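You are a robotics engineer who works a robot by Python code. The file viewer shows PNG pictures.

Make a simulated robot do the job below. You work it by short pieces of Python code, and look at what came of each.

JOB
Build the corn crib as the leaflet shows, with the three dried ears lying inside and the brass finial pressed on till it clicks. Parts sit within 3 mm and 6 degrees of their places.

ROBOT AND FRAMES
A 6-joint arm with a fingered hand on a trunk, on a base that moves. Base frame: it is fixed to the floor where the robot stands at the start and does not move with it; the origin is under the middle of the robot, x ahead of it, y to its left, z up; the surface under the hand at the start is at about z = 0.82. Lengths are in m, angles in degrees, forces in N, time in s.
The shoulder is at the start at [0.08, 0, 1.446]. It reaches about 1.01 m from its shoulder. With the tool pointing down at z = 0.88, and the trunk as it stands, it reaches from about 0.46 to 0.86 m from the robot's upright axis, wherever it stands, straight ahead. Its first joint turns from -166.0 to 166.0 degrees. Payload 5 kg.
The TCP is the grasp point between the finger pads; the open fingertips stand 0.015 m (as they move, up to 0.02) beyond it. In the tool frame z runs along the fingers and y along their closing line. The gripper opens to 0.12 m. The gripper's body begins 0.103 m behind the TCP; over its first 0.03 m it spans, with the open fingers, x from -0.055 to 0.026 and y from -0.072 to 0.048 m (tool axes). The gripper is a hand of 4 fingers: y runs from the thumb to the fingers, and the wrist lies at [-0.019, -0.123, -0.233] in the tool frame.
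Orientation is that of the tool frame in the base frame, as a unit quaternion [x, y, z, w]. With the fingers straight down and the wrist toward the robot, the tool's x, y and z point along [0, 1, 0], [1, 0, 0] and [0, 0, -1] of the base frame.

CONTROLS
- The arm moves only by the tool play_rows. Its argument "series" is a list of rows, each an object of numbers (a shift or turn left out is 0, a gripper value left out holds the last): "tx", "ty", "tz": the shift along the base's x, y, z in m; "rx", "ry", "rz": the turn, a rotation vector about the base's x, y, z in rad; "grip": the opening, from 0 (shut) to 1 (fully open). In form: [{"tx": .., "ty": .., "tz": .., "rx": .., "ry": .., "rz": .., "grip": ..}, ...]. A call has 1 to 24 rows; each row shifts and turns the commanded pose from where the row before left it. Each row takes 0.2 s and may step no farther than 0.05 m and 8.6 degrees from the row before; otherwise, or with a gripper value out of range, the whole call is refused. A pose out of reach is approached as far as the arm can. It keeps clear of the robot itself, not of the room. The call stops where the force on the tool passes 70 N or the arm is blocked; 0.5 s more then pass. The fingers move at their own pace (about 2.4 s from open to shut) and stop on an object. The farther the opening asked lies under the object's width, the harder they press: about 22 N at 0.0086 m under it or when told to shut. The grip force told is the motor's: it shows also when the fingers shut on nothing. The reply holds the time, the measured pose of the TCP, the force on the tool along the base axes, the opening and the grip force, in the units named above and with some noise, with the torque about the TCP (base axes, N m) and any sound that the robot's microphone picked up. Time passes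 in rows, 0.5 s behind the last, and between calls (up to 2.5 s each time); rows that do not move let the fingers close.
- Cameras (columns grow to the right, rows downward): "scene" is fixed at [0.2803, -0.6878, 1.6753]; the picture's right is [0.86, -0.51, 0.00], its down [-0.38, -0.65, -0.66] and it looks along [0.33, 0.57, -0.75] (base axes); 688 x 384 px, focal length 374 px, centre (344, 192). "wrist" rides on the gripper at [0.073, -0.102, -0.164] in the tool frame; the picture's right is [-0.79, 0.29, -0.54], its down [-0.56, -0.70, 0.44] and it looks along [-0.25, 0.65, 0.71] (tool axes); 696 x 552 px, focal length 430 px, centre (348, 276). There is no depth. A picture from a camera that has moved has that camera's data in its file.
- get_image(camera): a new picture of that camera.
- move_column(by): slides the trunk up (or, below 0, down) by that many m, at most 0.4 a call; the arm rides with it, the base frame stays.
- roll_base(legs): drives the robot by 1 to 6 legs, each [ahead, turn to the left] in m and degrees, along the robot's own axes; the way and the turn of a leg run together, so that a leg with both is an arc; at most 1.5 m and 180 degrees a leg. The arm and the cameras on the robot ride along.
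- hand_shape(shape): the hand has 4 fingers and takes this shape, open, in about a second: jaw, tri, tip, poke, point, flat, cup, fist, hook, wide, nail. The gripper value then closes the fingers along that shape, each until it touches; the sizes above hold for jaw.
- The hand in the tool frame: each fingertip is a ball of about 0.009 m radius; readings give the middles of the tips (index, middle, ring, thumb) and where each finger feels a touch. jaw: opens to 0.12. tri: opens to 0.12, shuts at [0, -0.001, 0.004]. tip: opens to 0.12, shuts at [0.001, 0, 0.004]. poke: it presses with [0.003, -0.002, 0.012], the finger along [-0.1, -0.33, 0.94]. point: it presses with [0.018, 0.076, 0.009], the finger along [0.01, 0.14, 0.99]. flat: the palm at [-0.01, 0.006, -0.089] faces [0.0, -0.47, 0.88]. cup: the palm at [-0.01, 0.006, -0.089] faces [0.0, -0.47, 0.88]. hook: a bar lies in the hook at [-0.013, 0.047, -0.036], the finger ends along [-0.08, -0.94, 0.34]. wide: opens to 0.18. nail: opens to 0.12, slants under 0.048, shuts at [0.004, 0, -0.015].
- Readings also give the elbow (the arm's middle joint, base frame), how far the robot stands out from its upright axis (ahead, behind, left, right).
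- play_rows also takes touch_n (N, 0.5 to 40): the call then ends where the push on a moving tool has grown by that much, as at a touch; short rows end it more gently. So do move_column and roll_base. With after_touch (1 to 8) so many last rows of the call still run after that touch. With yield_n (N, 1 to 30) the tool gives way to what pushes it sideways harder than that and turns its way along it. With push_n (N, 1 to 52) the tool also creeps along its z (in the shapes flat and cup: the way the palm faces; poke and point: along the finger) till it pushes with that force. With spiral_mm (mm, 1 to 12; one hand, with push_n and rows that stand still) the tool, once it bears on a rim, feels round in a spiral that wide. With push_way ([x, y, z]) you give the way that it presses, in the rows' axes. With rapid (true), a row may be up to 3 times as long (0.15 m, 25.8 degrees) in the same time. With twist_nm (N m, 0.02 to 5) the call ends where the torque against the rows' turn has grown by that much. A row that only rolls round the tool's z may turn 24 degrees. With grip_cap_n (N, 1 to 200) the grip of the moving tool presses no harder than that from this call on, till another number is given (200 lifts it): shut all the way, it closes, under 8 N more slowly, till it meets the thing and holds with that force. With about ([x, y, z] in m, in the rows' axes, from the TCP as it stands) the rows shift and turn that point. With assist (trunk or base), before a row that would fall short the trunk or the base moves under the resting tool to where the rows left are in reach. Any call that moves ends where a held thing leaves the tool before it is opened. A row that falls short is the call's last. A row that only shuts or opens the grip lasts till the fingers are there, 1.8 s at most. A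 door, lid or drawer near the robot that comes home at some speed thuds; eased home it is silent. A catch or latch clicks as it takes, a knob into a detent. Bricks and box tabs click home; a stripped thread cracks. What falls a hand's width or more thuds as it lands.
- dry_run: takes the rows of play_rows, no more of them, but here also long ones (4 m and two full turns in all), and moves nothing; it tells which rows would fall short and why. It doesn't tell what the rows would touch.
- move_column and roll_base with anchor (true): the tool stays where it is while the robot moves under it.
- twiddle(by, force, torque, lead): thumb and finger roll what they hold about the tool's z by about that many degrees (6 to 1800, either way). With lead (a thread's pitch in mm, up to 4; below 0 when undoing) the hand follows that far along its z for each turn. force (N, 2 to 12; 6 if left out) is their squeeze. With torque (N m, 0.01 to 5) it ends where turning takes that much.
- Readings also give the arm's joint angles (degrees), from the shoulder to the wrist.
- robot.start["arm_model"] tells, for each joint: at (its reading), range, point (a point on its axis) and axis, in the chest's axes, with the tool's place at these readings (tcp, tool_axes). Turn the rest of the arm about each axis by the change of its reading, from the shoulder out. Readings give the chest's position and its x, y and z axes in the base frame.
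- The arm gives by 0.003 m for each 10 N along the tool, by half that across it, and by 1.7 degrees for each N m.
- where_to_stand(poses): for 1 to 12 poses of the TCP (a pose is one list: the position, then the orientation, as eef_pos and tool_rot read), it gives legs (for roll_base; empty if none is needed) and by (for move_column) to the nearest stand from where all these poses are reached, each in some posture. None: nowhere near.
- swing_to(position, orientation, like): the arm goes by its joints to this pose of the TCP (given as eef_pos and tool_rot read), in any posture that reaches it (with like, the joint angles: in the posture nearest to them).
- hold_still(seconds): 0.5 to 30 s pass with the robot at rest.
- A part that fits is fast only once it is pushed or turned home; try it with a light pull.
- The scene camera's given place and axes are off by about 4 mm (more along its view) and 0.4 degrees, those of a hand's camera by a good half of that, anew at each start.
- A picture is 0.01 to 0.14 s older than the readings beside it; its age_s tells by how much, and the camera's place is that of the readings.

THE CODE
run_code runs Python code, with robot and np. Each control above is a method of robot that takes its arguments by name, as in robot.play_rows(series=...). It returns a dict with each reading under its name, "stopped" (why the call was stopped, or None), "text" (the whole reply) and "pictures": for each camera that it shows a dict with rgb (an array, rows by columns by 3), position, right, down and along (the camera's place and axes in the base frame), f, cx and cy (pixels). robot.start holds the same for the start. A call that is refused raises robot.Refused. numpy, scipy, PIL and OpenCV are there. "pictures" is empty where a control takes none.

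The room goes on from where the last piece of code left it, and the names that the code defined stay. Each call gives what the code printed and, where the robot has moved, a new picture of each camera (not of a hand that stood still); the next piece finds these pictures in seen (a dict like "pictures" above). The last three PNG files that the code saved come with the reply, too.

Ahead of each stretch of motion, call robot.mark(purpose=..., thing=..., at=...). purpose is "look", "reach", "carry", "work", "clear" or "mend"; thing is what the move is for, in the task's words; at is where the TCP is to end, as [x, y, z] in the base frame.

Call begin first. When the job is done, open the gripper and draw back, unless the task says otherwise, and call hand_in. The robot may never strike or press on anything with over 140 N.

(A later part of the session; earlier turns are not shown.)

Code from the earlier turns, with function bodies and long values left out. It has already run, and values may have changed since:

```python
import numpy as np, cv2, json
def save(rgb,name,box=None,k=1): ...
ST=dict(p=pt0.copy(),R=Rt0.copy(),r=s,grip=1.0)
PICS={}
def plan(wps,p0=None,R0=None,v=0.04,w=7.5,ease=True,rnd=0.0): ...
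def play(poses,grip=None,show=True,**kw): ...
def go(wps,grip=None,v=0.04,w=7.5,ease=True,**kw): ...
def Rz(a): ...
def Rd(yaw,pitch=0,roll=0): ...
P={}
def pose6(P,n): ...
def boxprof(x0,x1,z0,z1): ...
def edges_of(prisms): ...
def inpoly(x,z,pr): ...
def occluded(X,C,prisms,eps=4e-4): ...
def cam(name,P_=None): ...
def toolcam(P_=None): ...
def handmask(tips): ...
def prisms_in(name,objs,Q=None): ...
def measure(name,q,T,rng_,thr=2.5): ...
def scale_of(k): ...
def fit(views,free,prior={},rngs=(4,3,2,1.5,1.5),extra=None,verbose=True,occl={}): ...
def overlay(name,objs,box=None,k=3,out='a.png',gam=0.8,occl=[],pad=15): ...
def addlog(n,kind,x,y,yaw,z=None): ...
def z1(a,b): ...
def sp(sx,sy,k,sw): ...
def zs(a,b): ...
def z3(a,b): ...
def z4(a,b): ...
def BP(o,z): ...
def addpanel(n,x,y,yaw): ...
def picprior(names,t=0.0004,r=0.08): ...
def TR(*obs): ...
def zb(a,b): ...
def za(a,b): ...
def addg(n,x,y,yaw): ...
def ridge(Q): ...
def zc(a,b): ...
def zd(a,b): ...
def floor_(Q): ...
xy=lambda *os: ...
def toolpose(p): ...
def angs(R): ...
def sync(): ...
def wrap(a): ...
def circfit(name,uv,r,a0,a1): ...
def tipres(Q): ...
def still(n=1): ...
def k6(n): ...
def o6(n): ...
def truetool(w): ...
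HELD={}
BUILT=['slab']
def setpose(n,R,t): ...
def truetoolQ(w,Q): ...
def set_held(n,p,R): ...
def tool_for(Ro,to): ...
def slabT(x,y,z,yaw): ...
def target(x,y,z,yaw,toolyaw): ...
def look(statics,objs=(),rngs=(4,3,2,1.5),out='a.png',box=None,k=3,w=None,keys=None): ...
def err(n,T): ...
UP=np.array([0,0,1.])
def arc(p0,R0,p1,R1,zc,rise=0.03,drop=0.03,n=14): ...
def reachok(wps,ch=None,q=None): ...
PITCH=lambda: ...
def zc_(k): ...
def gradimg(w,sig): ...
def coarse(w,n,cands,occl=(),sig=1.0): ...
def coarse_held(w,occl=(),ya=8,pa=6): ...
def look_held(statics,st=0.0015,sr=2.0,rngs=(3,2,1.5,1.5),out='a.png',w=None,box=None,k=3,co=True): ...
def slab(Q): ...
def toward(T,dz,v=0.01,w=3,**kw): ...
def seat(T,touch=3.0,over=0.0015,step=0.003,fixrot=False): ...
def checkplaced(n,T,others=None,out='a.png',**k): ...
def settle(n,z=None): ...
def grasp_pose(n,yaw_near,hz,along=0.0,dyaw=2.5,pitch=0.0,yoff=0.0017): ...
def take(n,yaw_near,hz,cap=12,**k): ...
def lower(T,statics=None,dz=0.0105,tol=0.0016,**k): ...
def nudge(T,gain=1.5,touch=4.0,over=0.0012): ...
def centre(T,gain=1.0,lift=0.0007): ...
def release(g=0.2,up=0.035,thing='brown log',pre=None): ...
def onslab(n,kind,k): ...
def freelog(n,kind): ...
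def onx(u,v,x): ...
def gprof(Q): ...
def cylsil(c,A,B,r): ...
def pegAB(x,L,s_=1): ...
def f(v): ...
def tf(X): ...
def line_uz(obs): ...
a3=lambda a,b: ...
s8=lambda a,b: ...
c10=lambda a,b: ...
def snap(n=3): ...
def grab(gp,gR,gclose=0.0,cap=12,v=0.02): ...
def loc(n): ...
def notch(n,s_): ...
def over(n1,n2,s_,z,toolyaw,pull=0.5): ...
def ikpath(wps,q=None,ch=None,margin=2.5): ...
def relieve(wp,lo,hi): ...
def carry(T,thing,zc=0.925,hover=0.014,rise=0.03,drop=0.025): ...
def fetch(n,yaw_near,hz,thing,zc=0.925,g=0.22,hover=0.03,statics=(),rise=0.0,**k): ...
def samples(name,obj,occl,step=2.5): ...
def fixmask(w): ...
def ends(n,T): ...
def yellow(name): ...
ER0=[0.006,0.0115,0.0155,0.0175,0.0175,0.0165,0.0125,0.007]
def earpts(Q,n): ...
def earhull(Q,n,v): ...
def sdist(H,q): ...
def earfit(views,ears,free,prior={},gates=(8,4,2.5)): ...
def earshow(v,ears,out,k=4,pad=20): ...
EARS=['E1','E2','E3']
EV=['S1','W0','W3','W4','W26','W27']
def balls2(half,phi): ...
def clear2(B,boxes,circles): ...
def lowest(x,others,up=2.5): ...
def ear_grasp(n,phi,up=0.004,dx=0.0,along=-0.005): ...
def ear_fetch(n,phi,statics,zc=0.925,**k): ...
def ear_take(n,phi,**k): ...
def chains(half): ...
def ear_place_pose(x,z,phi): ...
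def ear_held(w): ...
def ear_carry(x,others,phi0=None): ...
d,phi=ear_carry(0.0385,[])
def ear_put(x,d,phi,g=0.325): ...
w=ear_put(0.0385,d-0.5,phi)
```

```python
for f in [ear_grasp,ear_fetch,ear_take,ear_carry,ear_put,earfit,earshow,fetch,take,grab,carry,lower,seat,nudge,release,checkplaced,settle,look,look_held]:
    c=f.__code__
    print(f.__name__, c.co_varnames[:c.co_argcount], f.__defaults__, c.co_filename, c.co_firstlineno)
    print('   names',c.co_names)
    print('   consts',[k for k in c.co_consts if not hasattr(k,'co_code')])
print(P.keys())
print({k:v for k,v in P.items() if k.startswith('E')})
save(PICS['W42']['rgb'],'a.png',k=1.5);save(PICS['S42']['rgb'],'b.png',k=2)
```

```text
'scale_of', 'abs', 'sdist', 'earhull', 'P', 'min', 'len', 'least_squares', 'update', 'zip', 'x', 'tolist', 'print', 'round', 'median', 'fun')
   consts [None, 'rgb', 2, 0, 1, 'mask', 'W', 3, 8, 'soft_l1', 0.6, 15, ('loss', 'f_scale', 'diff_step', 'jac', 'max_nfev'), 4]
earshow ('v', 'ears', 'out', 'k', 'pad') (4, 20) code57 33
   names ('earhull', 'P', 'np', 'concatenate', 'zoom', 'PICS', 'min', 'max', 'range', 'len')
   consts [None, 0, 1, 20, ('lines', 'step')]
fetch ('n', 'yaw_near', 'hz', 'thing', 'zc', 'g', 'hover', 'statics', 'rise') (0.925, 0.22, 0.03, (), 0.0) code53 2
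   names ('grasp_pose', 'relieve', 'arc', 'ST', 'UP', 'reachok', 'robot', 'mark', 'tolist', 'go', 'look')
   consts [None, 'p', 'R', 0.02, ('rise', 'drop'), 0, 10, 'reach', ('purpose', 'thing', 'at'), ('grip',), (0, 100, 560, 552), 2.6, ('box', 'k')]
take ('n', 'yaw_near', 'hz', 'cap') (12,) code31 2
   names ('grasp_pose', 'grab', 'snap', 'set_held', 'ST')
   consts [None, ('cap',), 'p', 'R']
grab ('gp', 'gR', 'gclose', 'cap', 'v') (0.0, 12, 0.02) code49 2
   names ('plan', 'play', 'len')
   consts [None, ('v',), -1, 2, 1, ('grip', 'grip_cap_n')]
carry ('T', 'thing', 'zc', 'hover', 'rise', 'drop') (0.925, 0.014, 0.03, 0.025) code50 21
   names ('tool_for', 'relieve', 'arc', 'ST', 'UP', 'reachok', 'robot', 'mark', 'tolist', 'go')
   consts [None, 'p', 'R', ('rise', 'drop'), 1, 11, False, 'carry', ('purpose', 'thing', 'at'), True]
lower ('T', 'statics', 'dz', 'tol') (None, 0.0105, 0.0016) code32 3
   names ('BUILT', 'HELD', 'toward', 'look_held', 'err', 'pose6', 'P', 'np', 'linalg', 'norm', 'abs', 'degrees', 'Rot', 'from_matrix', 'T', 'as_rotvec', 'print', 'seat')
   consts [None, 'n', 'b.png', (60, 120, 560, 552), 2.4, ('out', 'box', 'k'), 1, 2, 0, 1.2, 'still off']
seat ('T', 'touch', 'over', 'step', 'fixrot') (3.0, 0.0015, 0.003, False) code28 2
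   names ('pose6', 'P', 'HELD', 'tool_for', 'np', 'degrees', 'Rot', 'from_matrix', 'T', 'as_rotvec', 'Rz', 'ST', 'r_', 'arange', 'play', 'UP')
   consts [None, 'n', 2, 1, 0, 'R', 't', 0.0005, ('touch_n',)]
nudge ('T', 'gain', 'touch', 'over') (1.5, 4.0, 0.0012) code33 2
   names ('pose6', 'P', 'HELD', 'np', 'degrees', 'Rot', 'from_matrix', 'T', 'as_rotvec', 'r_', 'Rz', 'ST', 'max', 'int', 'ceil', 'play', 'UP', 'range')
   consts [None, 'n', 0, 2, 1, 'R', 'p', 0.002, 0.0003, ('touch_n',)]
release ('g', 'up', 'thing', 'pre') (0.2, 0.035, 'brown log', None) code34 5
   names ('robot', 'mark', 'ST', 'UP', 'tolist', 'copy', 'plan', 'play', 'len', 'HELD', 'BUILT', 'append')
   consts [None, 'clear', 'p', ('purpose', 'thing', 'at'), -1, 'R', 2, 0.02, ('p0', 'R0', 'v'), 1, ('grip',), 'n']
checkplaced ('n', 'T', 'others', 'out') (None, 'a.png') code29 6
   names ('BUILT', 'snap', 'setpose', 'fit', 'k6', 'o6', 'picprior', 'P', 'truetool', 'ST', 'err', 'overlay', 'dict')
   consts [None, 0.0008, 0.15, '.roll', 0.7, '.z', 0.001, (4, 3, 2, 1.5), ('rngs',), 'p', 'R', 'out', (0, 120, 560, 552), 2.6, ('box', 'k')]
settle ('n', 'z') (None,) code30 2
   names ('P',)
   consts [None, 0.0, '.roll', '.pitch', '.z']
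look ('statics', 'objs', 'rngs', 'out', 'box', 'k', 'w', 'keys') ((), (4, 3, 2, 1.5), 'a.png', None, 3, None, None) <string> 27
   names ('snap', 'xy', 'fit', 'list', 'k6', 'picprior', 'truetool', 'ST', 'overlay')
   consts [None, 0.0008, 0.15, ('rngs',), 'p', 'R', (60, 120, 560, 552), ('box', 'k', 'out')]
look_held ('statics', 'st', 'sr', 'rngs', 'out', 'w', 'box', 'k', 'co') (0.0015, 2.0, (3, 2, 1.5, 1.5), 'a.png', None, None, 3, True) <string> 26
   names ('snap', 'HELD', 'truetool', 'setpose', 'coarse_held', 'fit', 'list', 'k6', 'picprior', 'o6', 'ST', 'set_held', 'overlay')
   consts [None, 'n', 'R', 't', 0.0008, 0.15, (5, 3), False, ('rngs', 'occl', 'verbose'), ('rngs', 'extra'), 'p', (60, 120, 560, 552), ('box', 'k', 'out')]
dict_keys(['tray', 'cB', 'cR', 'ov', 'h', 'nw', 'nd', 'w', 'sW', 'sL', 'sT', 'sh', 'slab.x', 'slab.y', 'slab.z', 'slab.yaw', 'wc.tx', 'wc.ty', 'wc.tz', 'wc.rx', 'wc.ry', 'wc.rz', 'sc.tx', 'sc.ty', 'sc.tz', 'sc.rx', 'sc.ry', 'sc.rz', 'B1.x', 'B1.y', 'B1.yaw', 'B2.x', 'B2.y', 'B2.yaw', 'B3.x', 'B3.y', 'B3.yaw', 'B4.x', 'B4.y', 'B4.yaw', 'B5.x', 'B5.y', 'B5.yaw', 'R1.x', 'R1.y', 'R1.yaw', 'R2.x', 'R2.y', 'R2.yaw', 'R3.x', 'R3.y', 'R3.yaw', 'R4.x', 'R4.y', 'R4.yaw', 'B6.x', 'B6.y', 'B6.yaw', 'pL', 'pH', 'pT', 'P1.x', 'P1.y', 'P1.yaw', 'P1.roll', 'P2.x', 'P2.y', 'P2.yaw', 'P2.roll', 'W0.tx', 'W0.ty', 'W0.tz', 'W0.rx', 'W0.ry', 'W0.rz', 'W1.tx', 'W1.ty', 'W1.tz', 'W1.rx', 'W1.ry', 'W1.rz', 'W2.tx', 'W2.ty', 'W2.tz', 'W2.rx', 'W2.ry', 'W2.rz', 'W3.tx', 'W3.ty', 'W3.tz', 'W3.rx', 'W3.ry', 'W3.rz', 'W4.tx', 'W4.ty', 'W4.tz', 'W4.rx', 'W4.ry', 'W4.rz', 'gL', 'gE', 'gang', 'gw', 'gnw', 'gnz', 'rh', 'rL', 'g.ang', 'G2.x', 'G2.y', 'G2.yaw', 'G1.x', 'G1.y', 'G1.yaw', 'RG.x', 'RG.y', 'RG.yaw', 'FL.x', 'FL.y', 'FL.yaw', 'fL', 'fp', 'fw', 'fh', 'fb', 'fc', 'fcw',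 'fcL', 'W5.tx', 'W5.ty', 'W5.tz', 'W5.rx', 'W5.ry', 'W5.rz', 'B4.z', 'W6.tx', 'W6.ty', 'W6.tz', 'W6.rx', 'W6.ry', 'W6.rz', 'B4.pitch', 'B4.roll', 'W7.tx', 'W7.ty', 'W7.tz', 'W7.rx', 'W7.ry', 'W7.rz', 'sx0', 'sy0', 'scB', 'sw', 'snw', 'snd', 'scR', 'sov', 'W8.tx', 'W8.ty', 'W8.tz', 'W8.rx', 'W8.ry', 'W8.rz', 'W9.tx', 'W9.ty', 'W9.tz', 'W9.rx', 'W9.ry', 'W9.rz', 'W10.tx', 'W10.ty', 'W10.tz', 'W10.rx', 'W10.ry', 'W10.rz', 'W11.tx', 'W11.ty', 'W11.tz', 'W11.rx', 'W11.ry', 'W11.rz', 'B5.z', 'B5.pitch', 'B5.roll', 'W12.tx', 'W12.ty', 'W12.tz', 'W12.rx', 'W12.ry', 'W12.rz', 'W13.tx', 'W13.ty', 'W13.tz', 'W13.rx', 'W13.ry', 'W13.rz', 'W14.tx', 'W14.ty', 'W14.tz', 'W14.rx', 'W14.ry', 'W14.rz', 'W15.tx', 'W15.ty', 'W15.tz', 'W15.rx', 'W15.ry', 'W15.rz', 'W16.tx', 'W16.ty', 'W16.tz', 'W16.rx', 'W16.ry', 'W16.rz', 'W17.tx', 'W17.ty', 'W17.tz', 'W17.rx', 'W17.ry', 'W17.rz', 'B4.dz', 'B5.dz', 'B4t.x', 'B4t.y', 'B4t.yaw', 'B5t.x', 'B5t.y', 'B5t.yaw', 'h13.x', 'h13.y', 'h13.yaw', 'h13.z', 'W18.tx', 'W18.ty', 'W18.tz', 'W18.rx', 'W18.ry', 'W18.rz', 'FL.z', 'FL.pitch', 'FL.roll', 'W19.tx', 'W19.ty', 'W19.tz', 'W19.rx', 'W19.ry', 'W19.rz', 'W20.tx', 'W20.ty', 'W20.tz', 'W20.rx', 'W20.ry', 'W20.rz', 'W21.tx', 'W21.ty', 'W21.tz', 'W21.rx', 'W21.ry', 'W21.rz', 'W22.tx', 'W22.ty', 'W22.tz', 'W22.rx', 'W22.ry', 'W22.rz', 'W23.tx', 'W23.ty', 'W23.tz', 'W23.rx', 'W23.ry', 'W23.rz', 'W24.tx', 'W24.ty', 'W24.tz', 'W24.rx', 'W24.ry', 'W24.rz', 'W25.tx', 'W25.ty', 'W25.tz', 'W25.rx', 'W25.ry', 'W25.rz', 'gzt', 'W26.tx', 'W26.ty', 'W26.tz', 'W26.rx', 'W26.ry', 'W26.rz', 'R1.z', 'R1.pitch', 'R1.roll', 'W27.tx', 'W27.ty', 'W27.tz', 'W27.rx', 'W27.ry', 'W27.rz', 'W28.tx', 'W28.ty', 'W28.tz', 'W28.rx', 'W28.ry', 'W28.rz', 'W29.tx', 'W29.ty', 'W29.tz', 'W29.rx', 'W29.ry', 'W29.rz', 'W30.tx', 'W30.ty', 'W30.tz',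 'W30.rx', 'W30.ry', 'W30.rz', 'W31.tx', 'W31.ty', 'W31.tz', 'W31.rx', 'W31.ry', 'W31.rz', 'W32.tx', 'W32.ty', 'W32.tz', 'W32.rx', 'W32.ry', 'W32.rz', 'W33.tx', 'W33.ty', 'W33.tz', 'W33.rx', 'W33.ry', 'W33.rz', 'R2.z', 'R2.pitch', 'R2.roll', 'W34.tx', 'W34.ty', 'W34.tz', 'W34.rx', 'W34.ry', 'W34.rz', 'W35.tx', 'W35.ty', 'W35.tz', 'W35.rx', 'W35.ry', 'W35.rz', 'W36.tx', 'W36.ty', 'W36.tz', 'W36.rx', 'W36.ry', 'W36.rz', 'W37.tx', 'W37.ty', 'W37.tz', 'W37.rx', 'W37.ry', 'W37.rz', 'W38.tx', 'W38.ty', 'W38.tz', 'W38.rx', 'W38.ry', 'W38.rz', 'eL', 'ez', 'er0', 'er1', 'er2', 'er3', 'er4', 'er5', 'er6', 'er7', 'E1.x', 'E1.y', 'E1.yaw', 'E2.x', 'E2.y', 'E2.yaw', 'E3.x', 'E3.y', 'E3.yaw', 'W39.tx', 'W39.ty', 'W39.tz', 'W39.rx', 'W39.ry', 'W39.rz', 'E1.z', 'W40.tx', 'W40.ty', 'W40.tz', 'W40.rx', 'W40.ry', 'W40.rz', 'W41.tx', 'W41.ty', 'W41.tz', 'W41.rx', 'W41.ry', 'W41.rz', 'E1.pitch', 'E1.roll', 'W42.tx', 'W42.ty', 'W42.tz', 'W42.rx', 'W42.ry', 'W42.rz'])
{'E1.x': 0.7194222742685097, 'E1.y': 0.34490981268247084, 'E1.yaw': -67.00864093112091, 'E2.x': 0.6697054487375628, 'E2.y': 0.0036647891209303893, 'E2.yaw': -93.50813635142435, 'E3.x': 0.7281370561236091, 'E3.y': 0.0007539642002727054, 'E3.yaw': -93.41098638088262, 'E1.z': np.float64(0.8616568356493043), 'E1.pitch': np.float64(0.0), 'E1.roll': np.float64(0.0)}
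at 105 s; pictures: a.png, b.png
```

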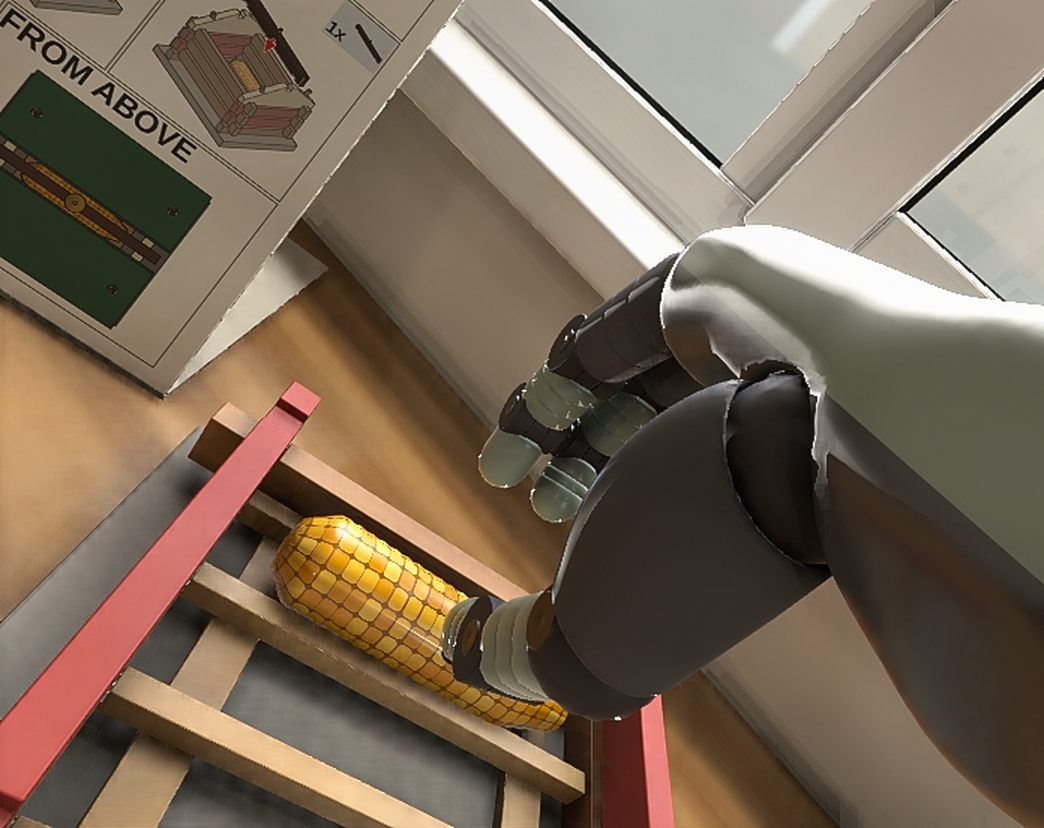

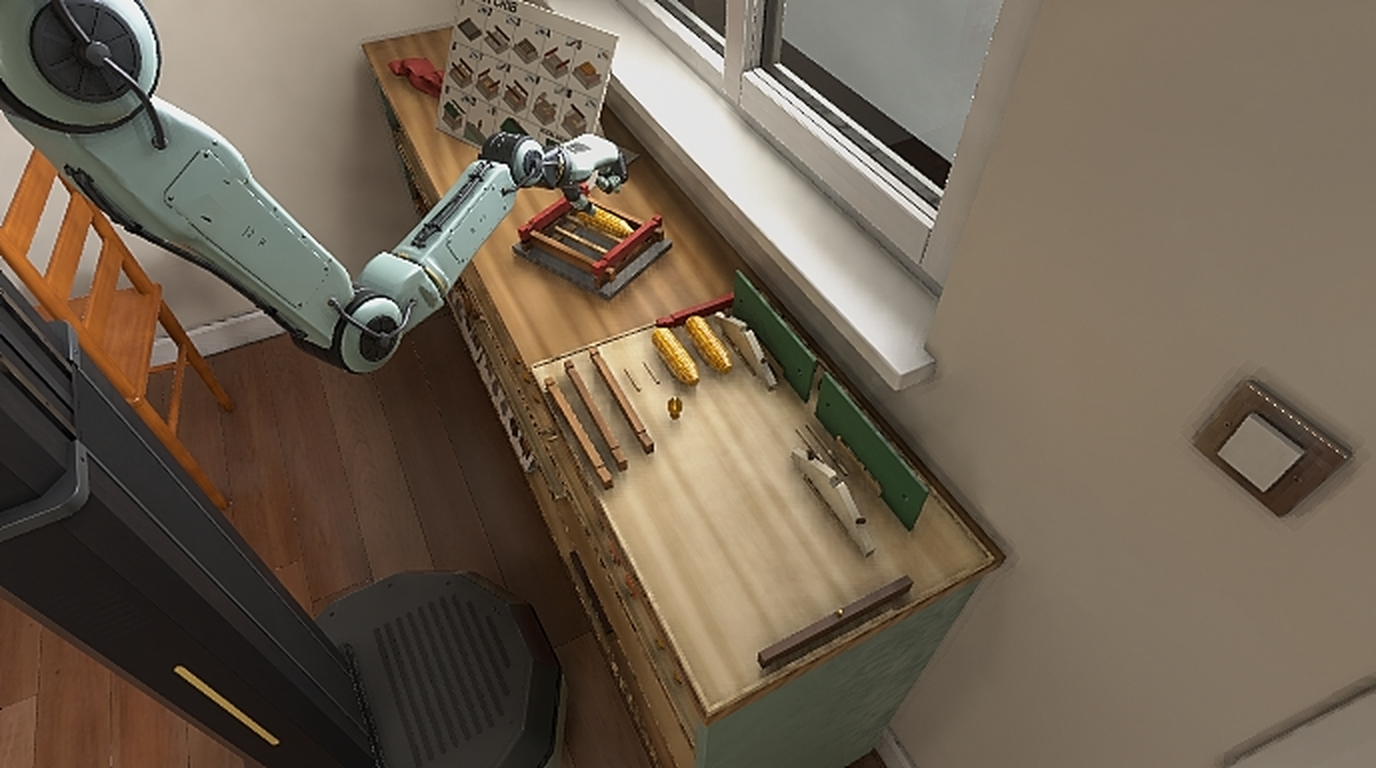

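```python
import linecache
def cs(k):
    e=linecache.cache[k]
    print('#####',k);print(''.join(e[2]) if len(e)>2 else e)
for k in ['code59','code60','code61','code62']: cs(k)
```

```text
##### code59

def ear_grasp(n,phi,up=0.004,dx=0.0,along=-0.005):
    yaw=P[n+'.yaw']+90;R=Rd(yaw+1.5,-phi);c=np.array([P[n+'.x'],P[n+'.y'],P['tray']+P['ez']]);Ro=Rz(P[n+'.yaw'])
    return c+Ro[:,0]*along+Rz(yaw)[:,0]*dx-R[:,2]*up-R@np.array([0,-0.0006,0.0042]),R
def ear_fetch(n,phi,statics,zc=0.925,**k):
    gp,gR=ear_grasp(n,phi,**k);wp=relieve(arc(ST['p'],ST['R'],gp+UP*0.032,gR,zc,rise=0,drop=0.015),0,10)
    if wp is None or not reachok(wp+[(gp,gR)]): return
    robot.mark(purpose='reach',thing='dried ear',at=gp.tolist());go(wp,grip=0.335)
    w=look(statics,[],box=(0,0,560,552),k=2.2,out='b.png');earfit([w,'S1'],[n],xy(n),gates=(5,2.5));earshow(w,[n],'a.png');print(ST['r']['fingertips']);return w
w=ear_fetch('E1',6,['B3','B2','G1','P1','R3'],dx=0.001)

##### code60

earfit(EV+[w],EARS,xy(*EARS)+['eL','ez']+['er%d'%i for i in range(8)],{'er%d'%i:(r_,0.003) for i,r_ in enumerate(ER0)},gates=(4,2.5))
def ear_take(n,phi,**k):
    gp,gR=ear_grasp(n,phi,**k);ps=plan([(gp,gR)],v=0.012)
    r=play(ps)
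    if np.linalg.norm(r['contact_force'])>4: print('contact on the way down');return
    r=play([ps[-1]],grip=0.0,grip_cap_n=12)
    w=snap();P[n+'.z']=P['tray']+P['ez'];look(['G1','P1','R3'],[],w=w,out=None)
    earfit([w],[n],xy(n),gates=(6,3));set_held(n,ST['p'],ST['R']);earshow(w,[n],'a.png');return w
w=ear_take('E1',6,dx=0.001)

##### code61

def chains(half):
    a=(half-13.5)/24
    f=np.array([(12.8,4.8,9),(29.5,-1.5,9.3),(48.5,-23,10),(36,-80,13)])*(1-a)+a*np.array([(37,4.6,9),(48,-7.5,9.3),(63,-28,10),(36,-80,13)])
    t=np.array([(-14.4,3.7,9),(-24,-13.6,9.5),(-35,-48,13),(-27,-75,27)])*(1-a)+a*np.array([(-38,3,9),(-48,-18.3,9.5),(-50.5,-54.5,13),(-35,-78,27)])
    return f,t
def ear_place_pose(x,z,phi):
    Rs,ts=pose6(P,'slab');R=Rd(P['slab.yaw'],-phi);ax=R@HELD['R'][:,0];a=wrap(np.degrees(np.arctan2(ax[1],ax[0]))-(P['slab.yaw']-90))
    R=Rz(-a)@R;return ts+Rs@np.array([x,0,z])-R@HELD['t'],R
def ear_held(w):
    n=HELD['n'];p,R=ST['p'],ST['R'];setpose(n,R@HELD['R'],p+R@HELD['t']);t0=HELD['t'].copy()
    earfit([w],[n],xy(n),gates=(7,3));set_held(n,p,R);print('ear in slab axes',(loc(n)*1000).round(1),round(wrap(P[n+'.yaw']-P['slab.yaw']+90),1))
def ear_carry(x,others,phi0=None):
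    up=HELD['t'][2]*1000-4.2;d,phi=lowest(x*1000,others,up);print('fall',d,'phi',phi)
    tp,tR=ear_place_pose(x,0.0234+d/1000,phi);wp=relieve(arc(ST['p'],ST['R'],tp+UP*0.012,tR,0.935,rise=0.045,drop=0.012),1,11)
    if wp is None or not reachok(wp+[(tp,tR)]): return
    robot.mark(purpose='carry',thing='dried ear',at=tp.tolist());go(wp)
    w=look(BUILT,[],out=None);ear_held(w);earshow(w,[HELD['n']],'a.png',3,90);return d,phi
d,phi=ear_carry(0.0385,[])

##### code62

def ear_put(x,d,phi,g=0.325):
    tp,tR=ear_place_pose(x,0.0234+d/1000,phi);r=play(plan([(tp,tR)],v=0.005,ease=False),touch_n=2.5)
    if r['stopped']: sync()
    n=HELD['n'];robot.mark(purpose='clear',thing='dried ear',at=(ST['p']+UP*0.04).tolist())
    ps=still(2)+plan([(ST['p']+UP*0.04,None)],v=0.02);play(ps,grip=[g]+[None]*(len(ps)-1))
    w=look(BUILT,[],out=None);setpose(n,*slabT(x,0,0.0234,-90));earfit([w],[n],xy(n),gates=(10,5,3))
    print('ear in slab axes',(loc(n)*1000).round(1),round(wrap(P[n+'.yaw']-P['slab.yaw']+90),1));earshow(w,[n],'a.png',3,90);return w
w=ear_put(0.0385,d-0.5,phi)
at 105 s; pictures: none, as the robot has not moved
```

```python
w=ear_fetch('E2',13,['B3','B2','G1','P1','R3'],dx=-0.002,up=0.0025)
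print(P['E2.x'],P['E2.y'],P['E2.yaw'])
```

```text
ik err 0.0 qmin [-32.  -5.  91. -10. -60.   2.] qmax [  1.  12. 114.  -1. -47.  11.] end [  1.  -5. 104.  -1. -49.   2.]
t=107.2 p=[0.6651, 0.0091, 0.8848] F=[0.7, -0.5, 0.9] T=[-0.01, 0.01, 0.01] w=0.0392 gf=0.0 q=[1.3, -5.2, 0.0, 109.7, 0.1, -54.5, 0.0] stop=None | joints allow a turn about the tool's z of: [110.0, -130.0]
W43 [0.6652 0.0099 0.8851] [ -1.35 -12.94   0.15]
W43.tx=0.12±0.34; W43.ty=0.22±0.35; W43.tz=-0.30±0.15; W43.rx=0.02±0.07; W43.ry=0.04±0.07; W43.rz=0.18±0.06
W43/B3:29,0.11  W43/G1:73,0.33  W43/P1:105,0.31  W43/R3:183,0.31
{'E2.x': 0.6705, 'E2.y': 0.0041, 'E2.yaw': -91.0694} [('W43', 'E2', 233), ('S1', 'E2', 75)] 0.57
[[0.0114, 0.0287, 0.005], [-0.012, 0.0291, 0.0052], [-0.0334, -0.0094, -0.0655], [0.0003, -0.0293, 0.0037]]
0.6705041493347721 0.0040653965823744505 -91.06942860016159
at 107 s; pictures: scene, wrist, b.png, a.png
```

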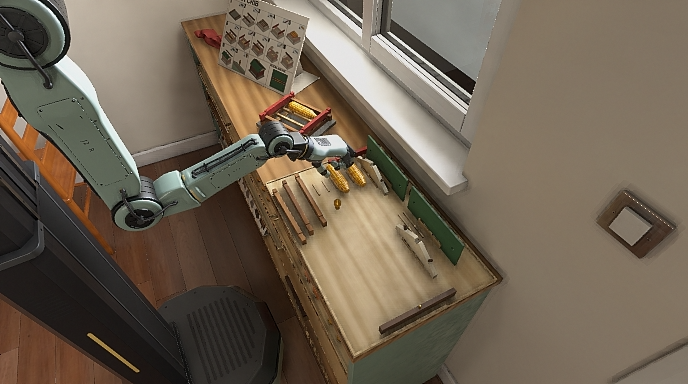

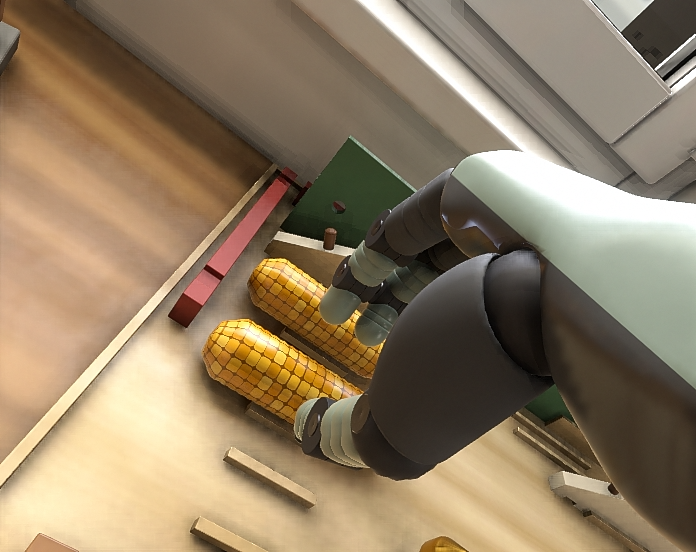

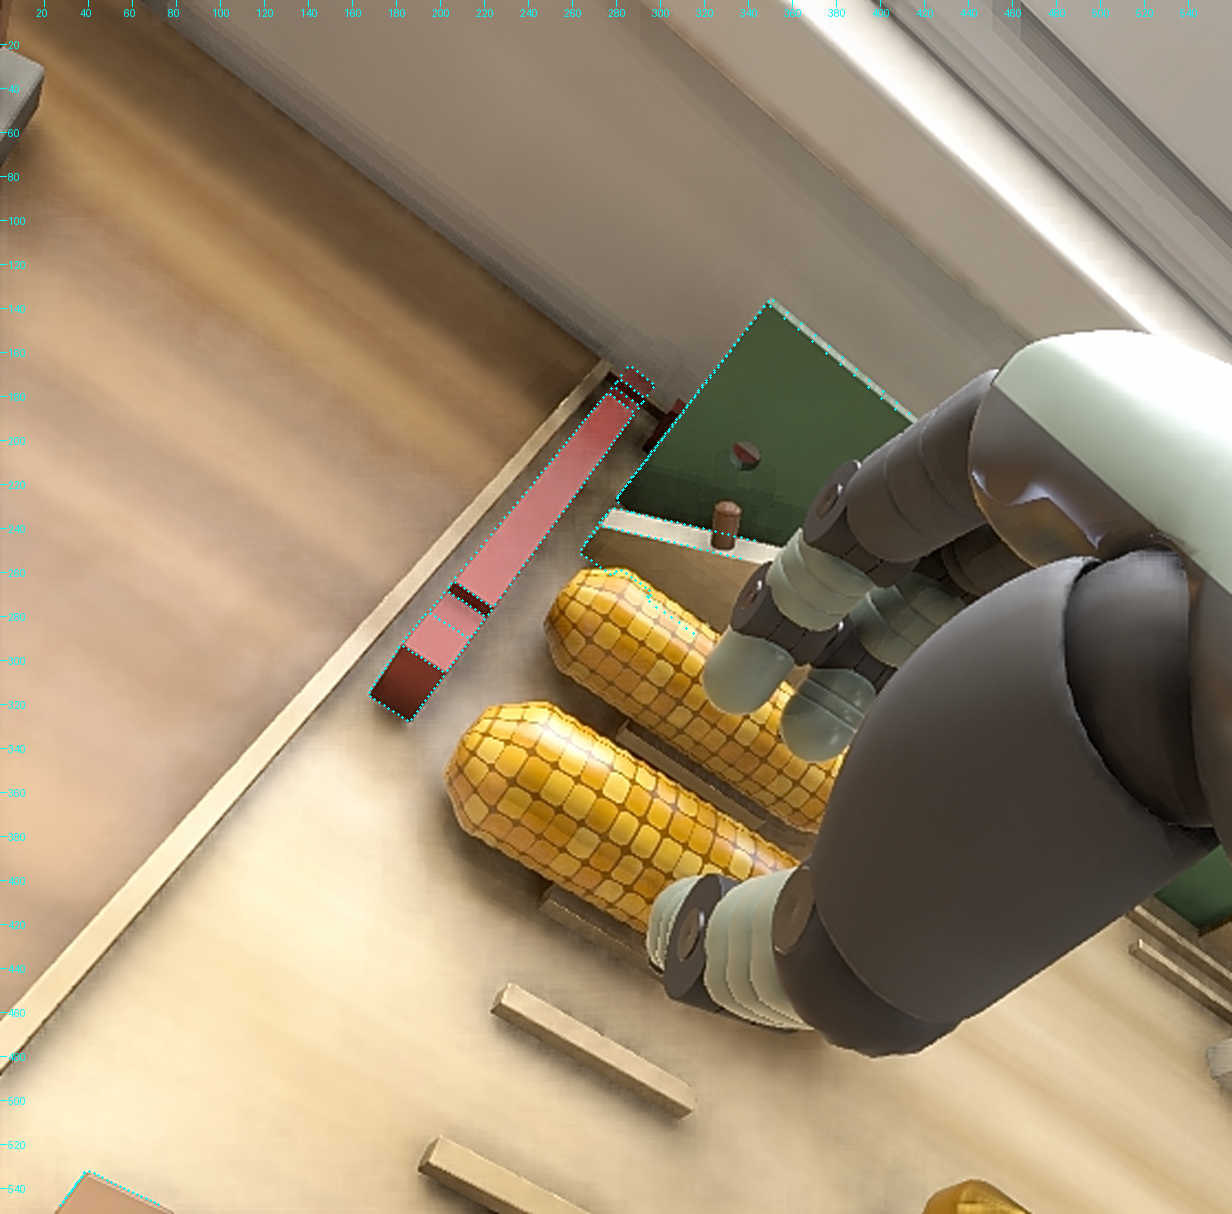

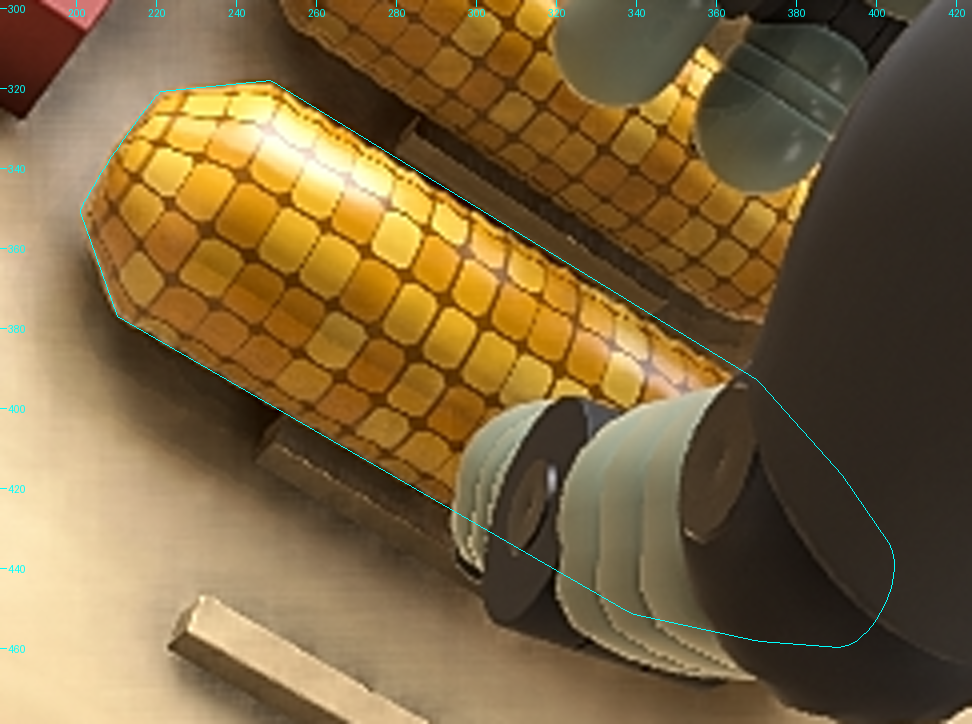

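```python
P['E2.yaw']=-92.5;P['E2.x']=0.6702
w=ear_take('E2',13,dx=-0.002,up=0.0025)
print(ST['r']['text'])
```

```text
t=108.3 p=[0.6683, 0.007, 0.8516] F=[0.1, -0.2, 0.1] T=[-0.01, 0.01, -0.03] w=0.0392 gf=0.0 q=[1.1, -5.2, 0.0, 104.1, -0.7, -48.8, 0.0] stop=None | joints allow a turn about the tool's z of: [130.0, -150.0]
t=109.6 p=[0.6686, 0.0069, 0.852] F=[1.7, 0.8, 1.2] T=[0.01, -0.02, -0.03] w=0.0281 gf=11.3 q=[1.1, -5.2, 0.0, 104.2, -0.7, -48.8, 0.1] stop=None | mean force: [0.68, -0.46, 0.3] ; touch: [[0.0122, 0.0174, 0.0056], [-0.0111, 0.0167, 0.006], -, [-0.0003, -0.0166, 0.0048]] ; joints allow a turn about the tool's z of: [130.0, -150.0]
W44 [0.6688 0.0078 0.8525] [ -1.25 -13.22  -0.58]
W44.tx=-0.54±0.37; W44.ty=0.00±0.29; W44.tz=-0.23±0.34; W44.rx=-0.04±0.06; W44.ry=0.09±0.08; W44.rz=0.18±0.06
W44/G1:81,0.37  W44/P1:106,0.33  W44/R3:194,0.21
{'E2.x': 0.6704, 'E2.y': 0.0043, 'E2.yaw': -91.4624} [('W44', 'E2', 211)] 0.56
in hand [-3.6288  0.4532  7.2117] [-179.98   -0.5   166.71]
t: 109.6
eef_pos: [0.6686, 0.0069, 0.852]
tool_rot: [0.71, 0.694, 0.076, 0.087]
contact_force: [1.7, 0.8, 1.2]
mean force: [0.68, -0.46, 0.3]
wrist_torque: [0.01, -0.02, -0.03]
gripper_width: 0.0281
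gripper_force: 11.3
shape: tri
fingertips: [[0.0122, 0.0239, 0.0047], [-0.0117, 0.0242, 0.0049], [-0.0329, -0.008, -0.0712], [-0.0007, -0.0235, 0.0025]]
touch: [[0.0122, 0.0174, 0.0056], [-0.0111, 0.0167, 0.006], -, [-0.0003, -0.0166, 0.0048]]
joint angles: [1.1, -5.2, 0.0, 104.2, -0.7, -48.8, 0.1]
elbow: [0.1502, 0.0011, 1.0381]
joints allow a turn about the tool's z of: [130.0, -150.0]
trunk travel left (down, up): [-0.725, 0.115]
robot x, y, heading: [0.0779, 0.0021, 0.0]
stands out: [0.658, 0.296, 0.338, 0.338]
chest position: [0.0722, -0.0005, 1.4461]
chest axes: [[1.0, 0.0008, 0.0], [-0.0008, 1.0, 0.0], [0.0, 0.0, 1.0]]
at 110 s; pictures: scene, wrist, a.png
```

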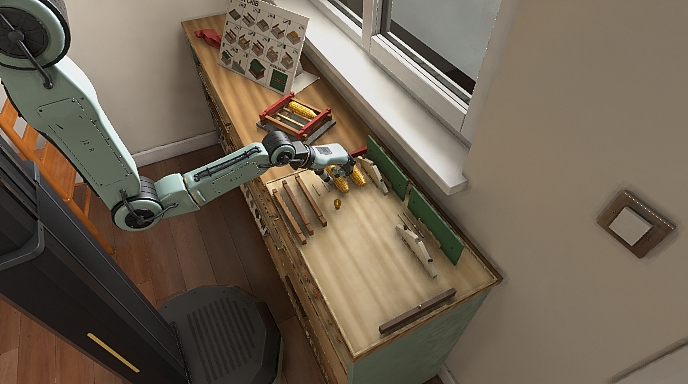

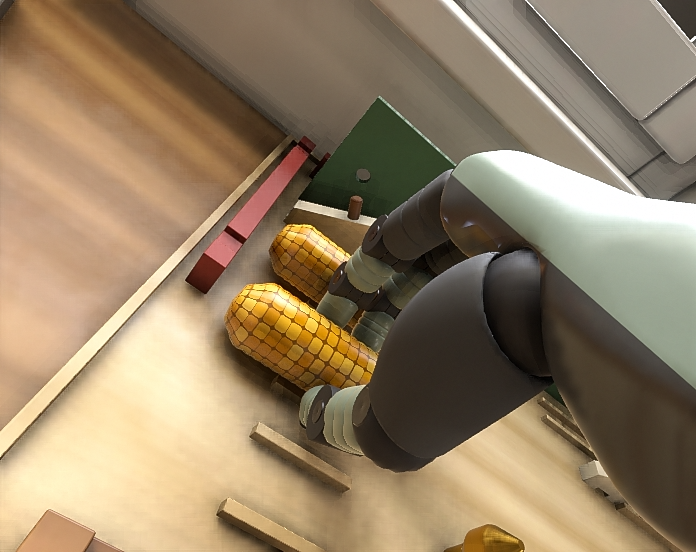

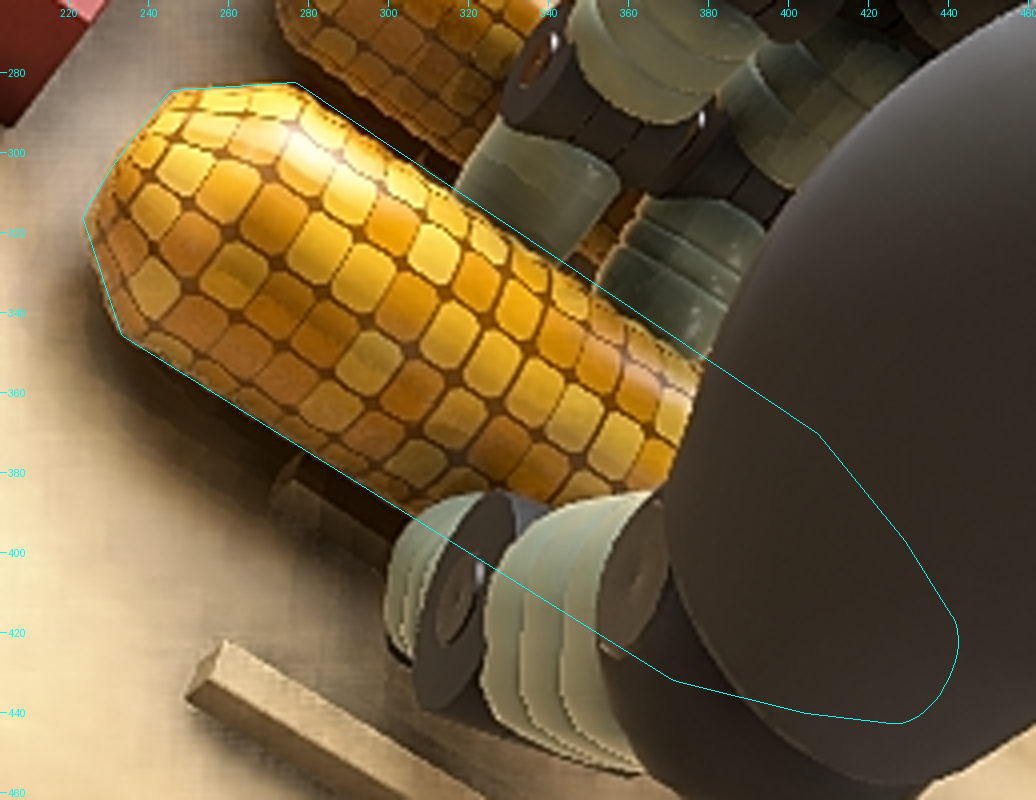

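```python
d,phi=ear_carry(0.0005,[39.0])
print(ST['r']['text'])
```

```text
fall 10.100000000000001 phi 24
ik err 0.0 qmin [-34.  -5.  91. -14. -61.   1.] qmax [  1.   5. 116.  -1. -36.  16.] end [-34.   5.  91. -14. -36.  16.]
t=112.5 p=[0.682, 0.3303, 0.89] F=[0.1, 0.0, 0.3] T=[-0.02, 0.01, 0.0] w=0.0277 gf=11.3 q=[-33.1, 5.0, 0.0, 93.2, -12.3, -38.3, 13.8] stop=None | touch: [[0.012, 0.0176, 0.0082], [-0.0104, 0.0163, 0.0062], -, [0.0002, -0.0174, 0.0057]] ; joints allow a turn about the tool's z of: [150.0, -180.0]
W45 [0.6814 0.3312 0.8901] [ 24.43 -23.83  -0.08]
W45.tx=-0.65±0.14; W45.ty=-0.73±0.09; W45.tz=-0.90±0.06; W45.rx=-0.18±0.03; W45.ry=0.02±0.03; W45.rz=0.03±0.02
W45/slab:152,0.36  W45/B4:70,0.10  W45/B5:130,0.21  W45/FL:342,0.50  W45/R1:350,0.35  W45/R2:53,0.17
{'E2.x': 0.6852, 'E2.y': 0.3288, 'E2.yaw': -64.9342} [('W45', 'E2', 152)] 0.7
in hand [-4.5574  0.4677  7.2194] [179.44  -0.75 166.72]
ear in slab axes [ 1.2 -1.  45.5] 0.8
t: 112.5
eef_pos: [0.682, 0.3303, 0.89]
tool_rot: [0.529, 0.823, 0.172, 0.113]
contact_force: [0.1, 0.0, 0.3]
wrist_torque: [-0.02, 0.01, 0.0]
gripper_width: 0.0277
gripper_force: 11.3
shape: tri
fingertips: [[0.0122, 0.024, 0.0046], [-0.0109, 0.0229, 0.0048], [-0.0349, -0.0049, -0.0783], [-0.0007, -0.0235, 0.0025]]
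touch: [[0.012, 0.0176, 0.0082], [-0.0104, 0.0163, 0.0062], -, [0.0002, -0.0174, 0.0057]]
joint angles: [-33.1, 5.0, 0.0, 93.2, -12.3, -38.3, 13.8]
elbow: [0.2106, 0.0407, 1.0449]
joints allow a turn about the tool's z of: [150.0, -180.0]
trunk travel left (down, up): [-0.725, 0.115]
robot x, y, heading: [0.0779, 0.0021, 0.0]
stands out: [0.665, 0.296, 0.369, 0.338]
chest position: [0.0722, -0.0005, 1.4461]
chest axes: [[1.0, 0.0008, -0.0001], [-0.0008, 1.0, 0.0], [0.0001, 0.0, 1.0]]
at 113 s; pictures: scene, wrist, a.png
```

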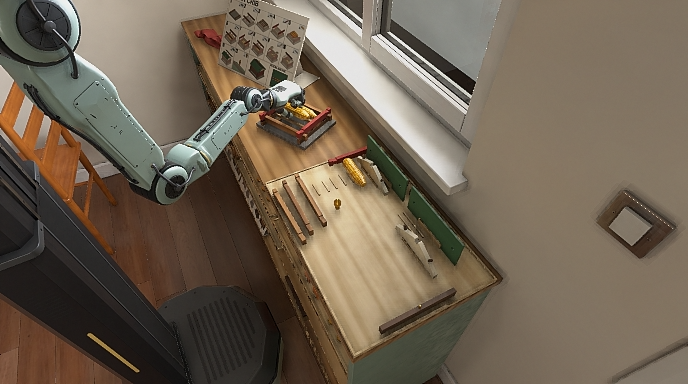

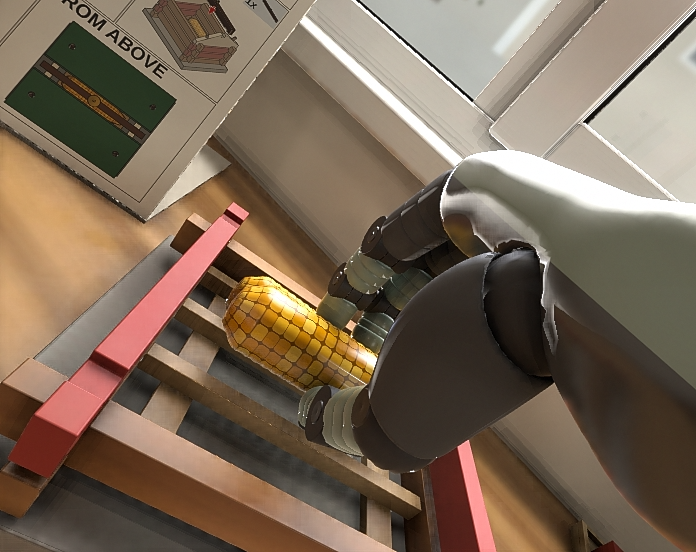

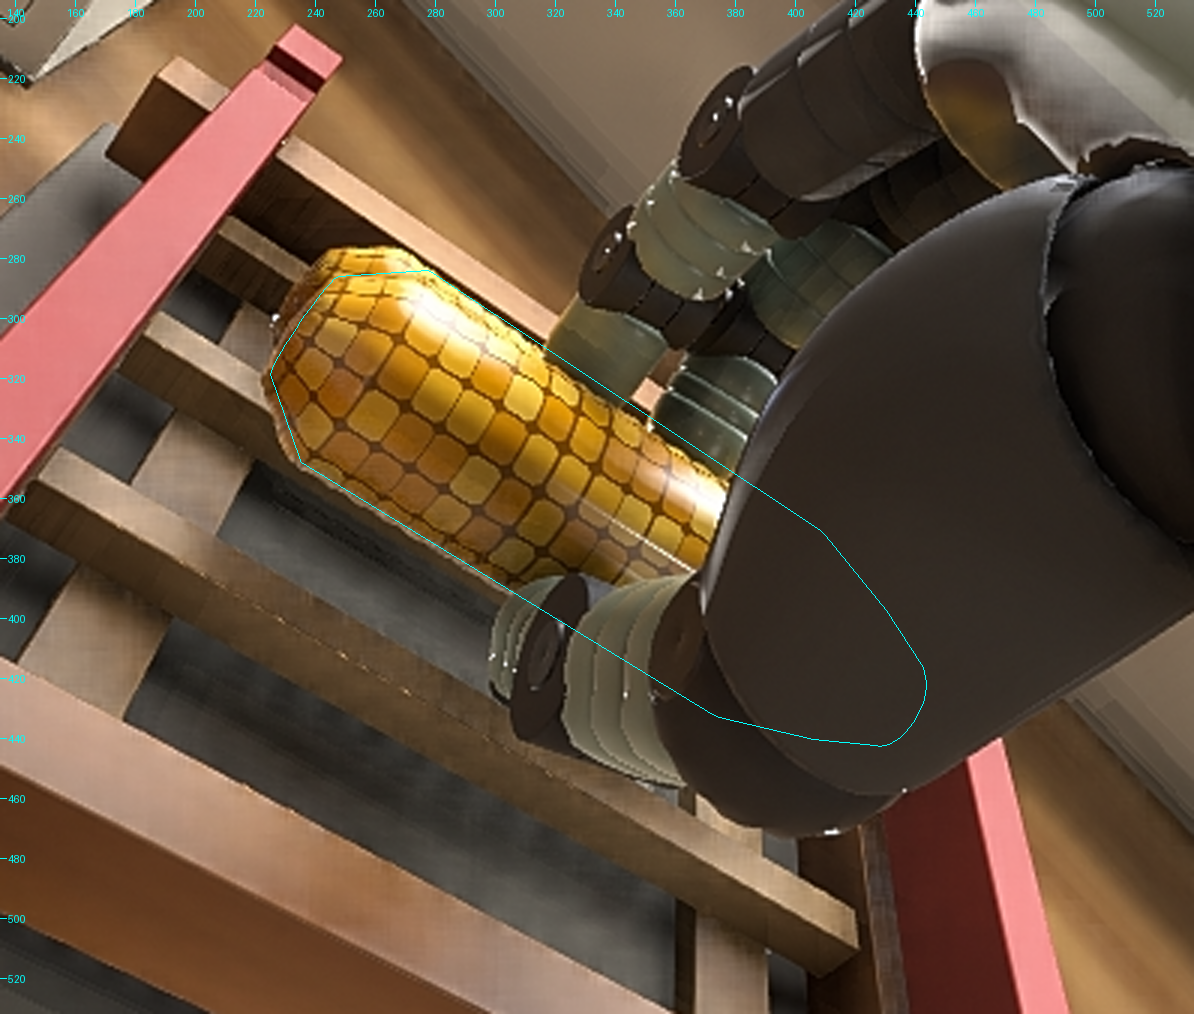

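```python
w=ear_put(0.0003,d-1.0,phi)
```

```text
t=113.4 p=[0.6794, 0.3312, 0.877] F=[1.1, -0.5, 0.3] T=[0.01, 0.02, 0.01] w=0.0277 gf=12.5 q=[-33.5, 4.8, 0.0, 91.3, -14.3, -36.6, 16.2] stop=None | touch: [[0.0126, 0.0168, 0.0061], [-0.0103, 0.0161, 0.0058], -, [-0.0009, -0.0171, 0.005]] ; joints allow a turn about the tool's z of: [150.0, -180.0]
t=115.6 p=[0.6802, 0.331, 0.919] F=[-0.3, 0.3, 0.2] T=[-0.04, 0.02, -0.02] w=0.0395 gf=0.0 q=[-33.4, 5.2, 0.0, 97.7, -12.3, -43.1, 13.6] stop=None | joints allow a turn about the tool's z of: [150.0, -180.0]
W46 [0.6797 0.3315 0.9192] [ 23.85 -23.9   -0.17]
W46.tx=-1.27±0.18; W46.ty=0.47±0.13; W46.tz=-0.32±0.07; W46.rx=-0.09±0.03; W46.ry=0.04±0.04; W46.rz=0.07±0.03
W46/slab:100,0.47  W46/B4:104,0.16  W46/B5:131,0.51  W46/FL:363,0.49  W46/R1:344,0.40  W46/R2:44,0.34
{'E2.x': 0.6844, 'E2.y': 0.3298, 'E2.yaw': -66.3998} [('W46', 'E2', 261)] 0.7
ear in slab axes [ 0.9  0.3 23.4] -0.6
at 116 s; pictures: scene, wrist, a.png
```

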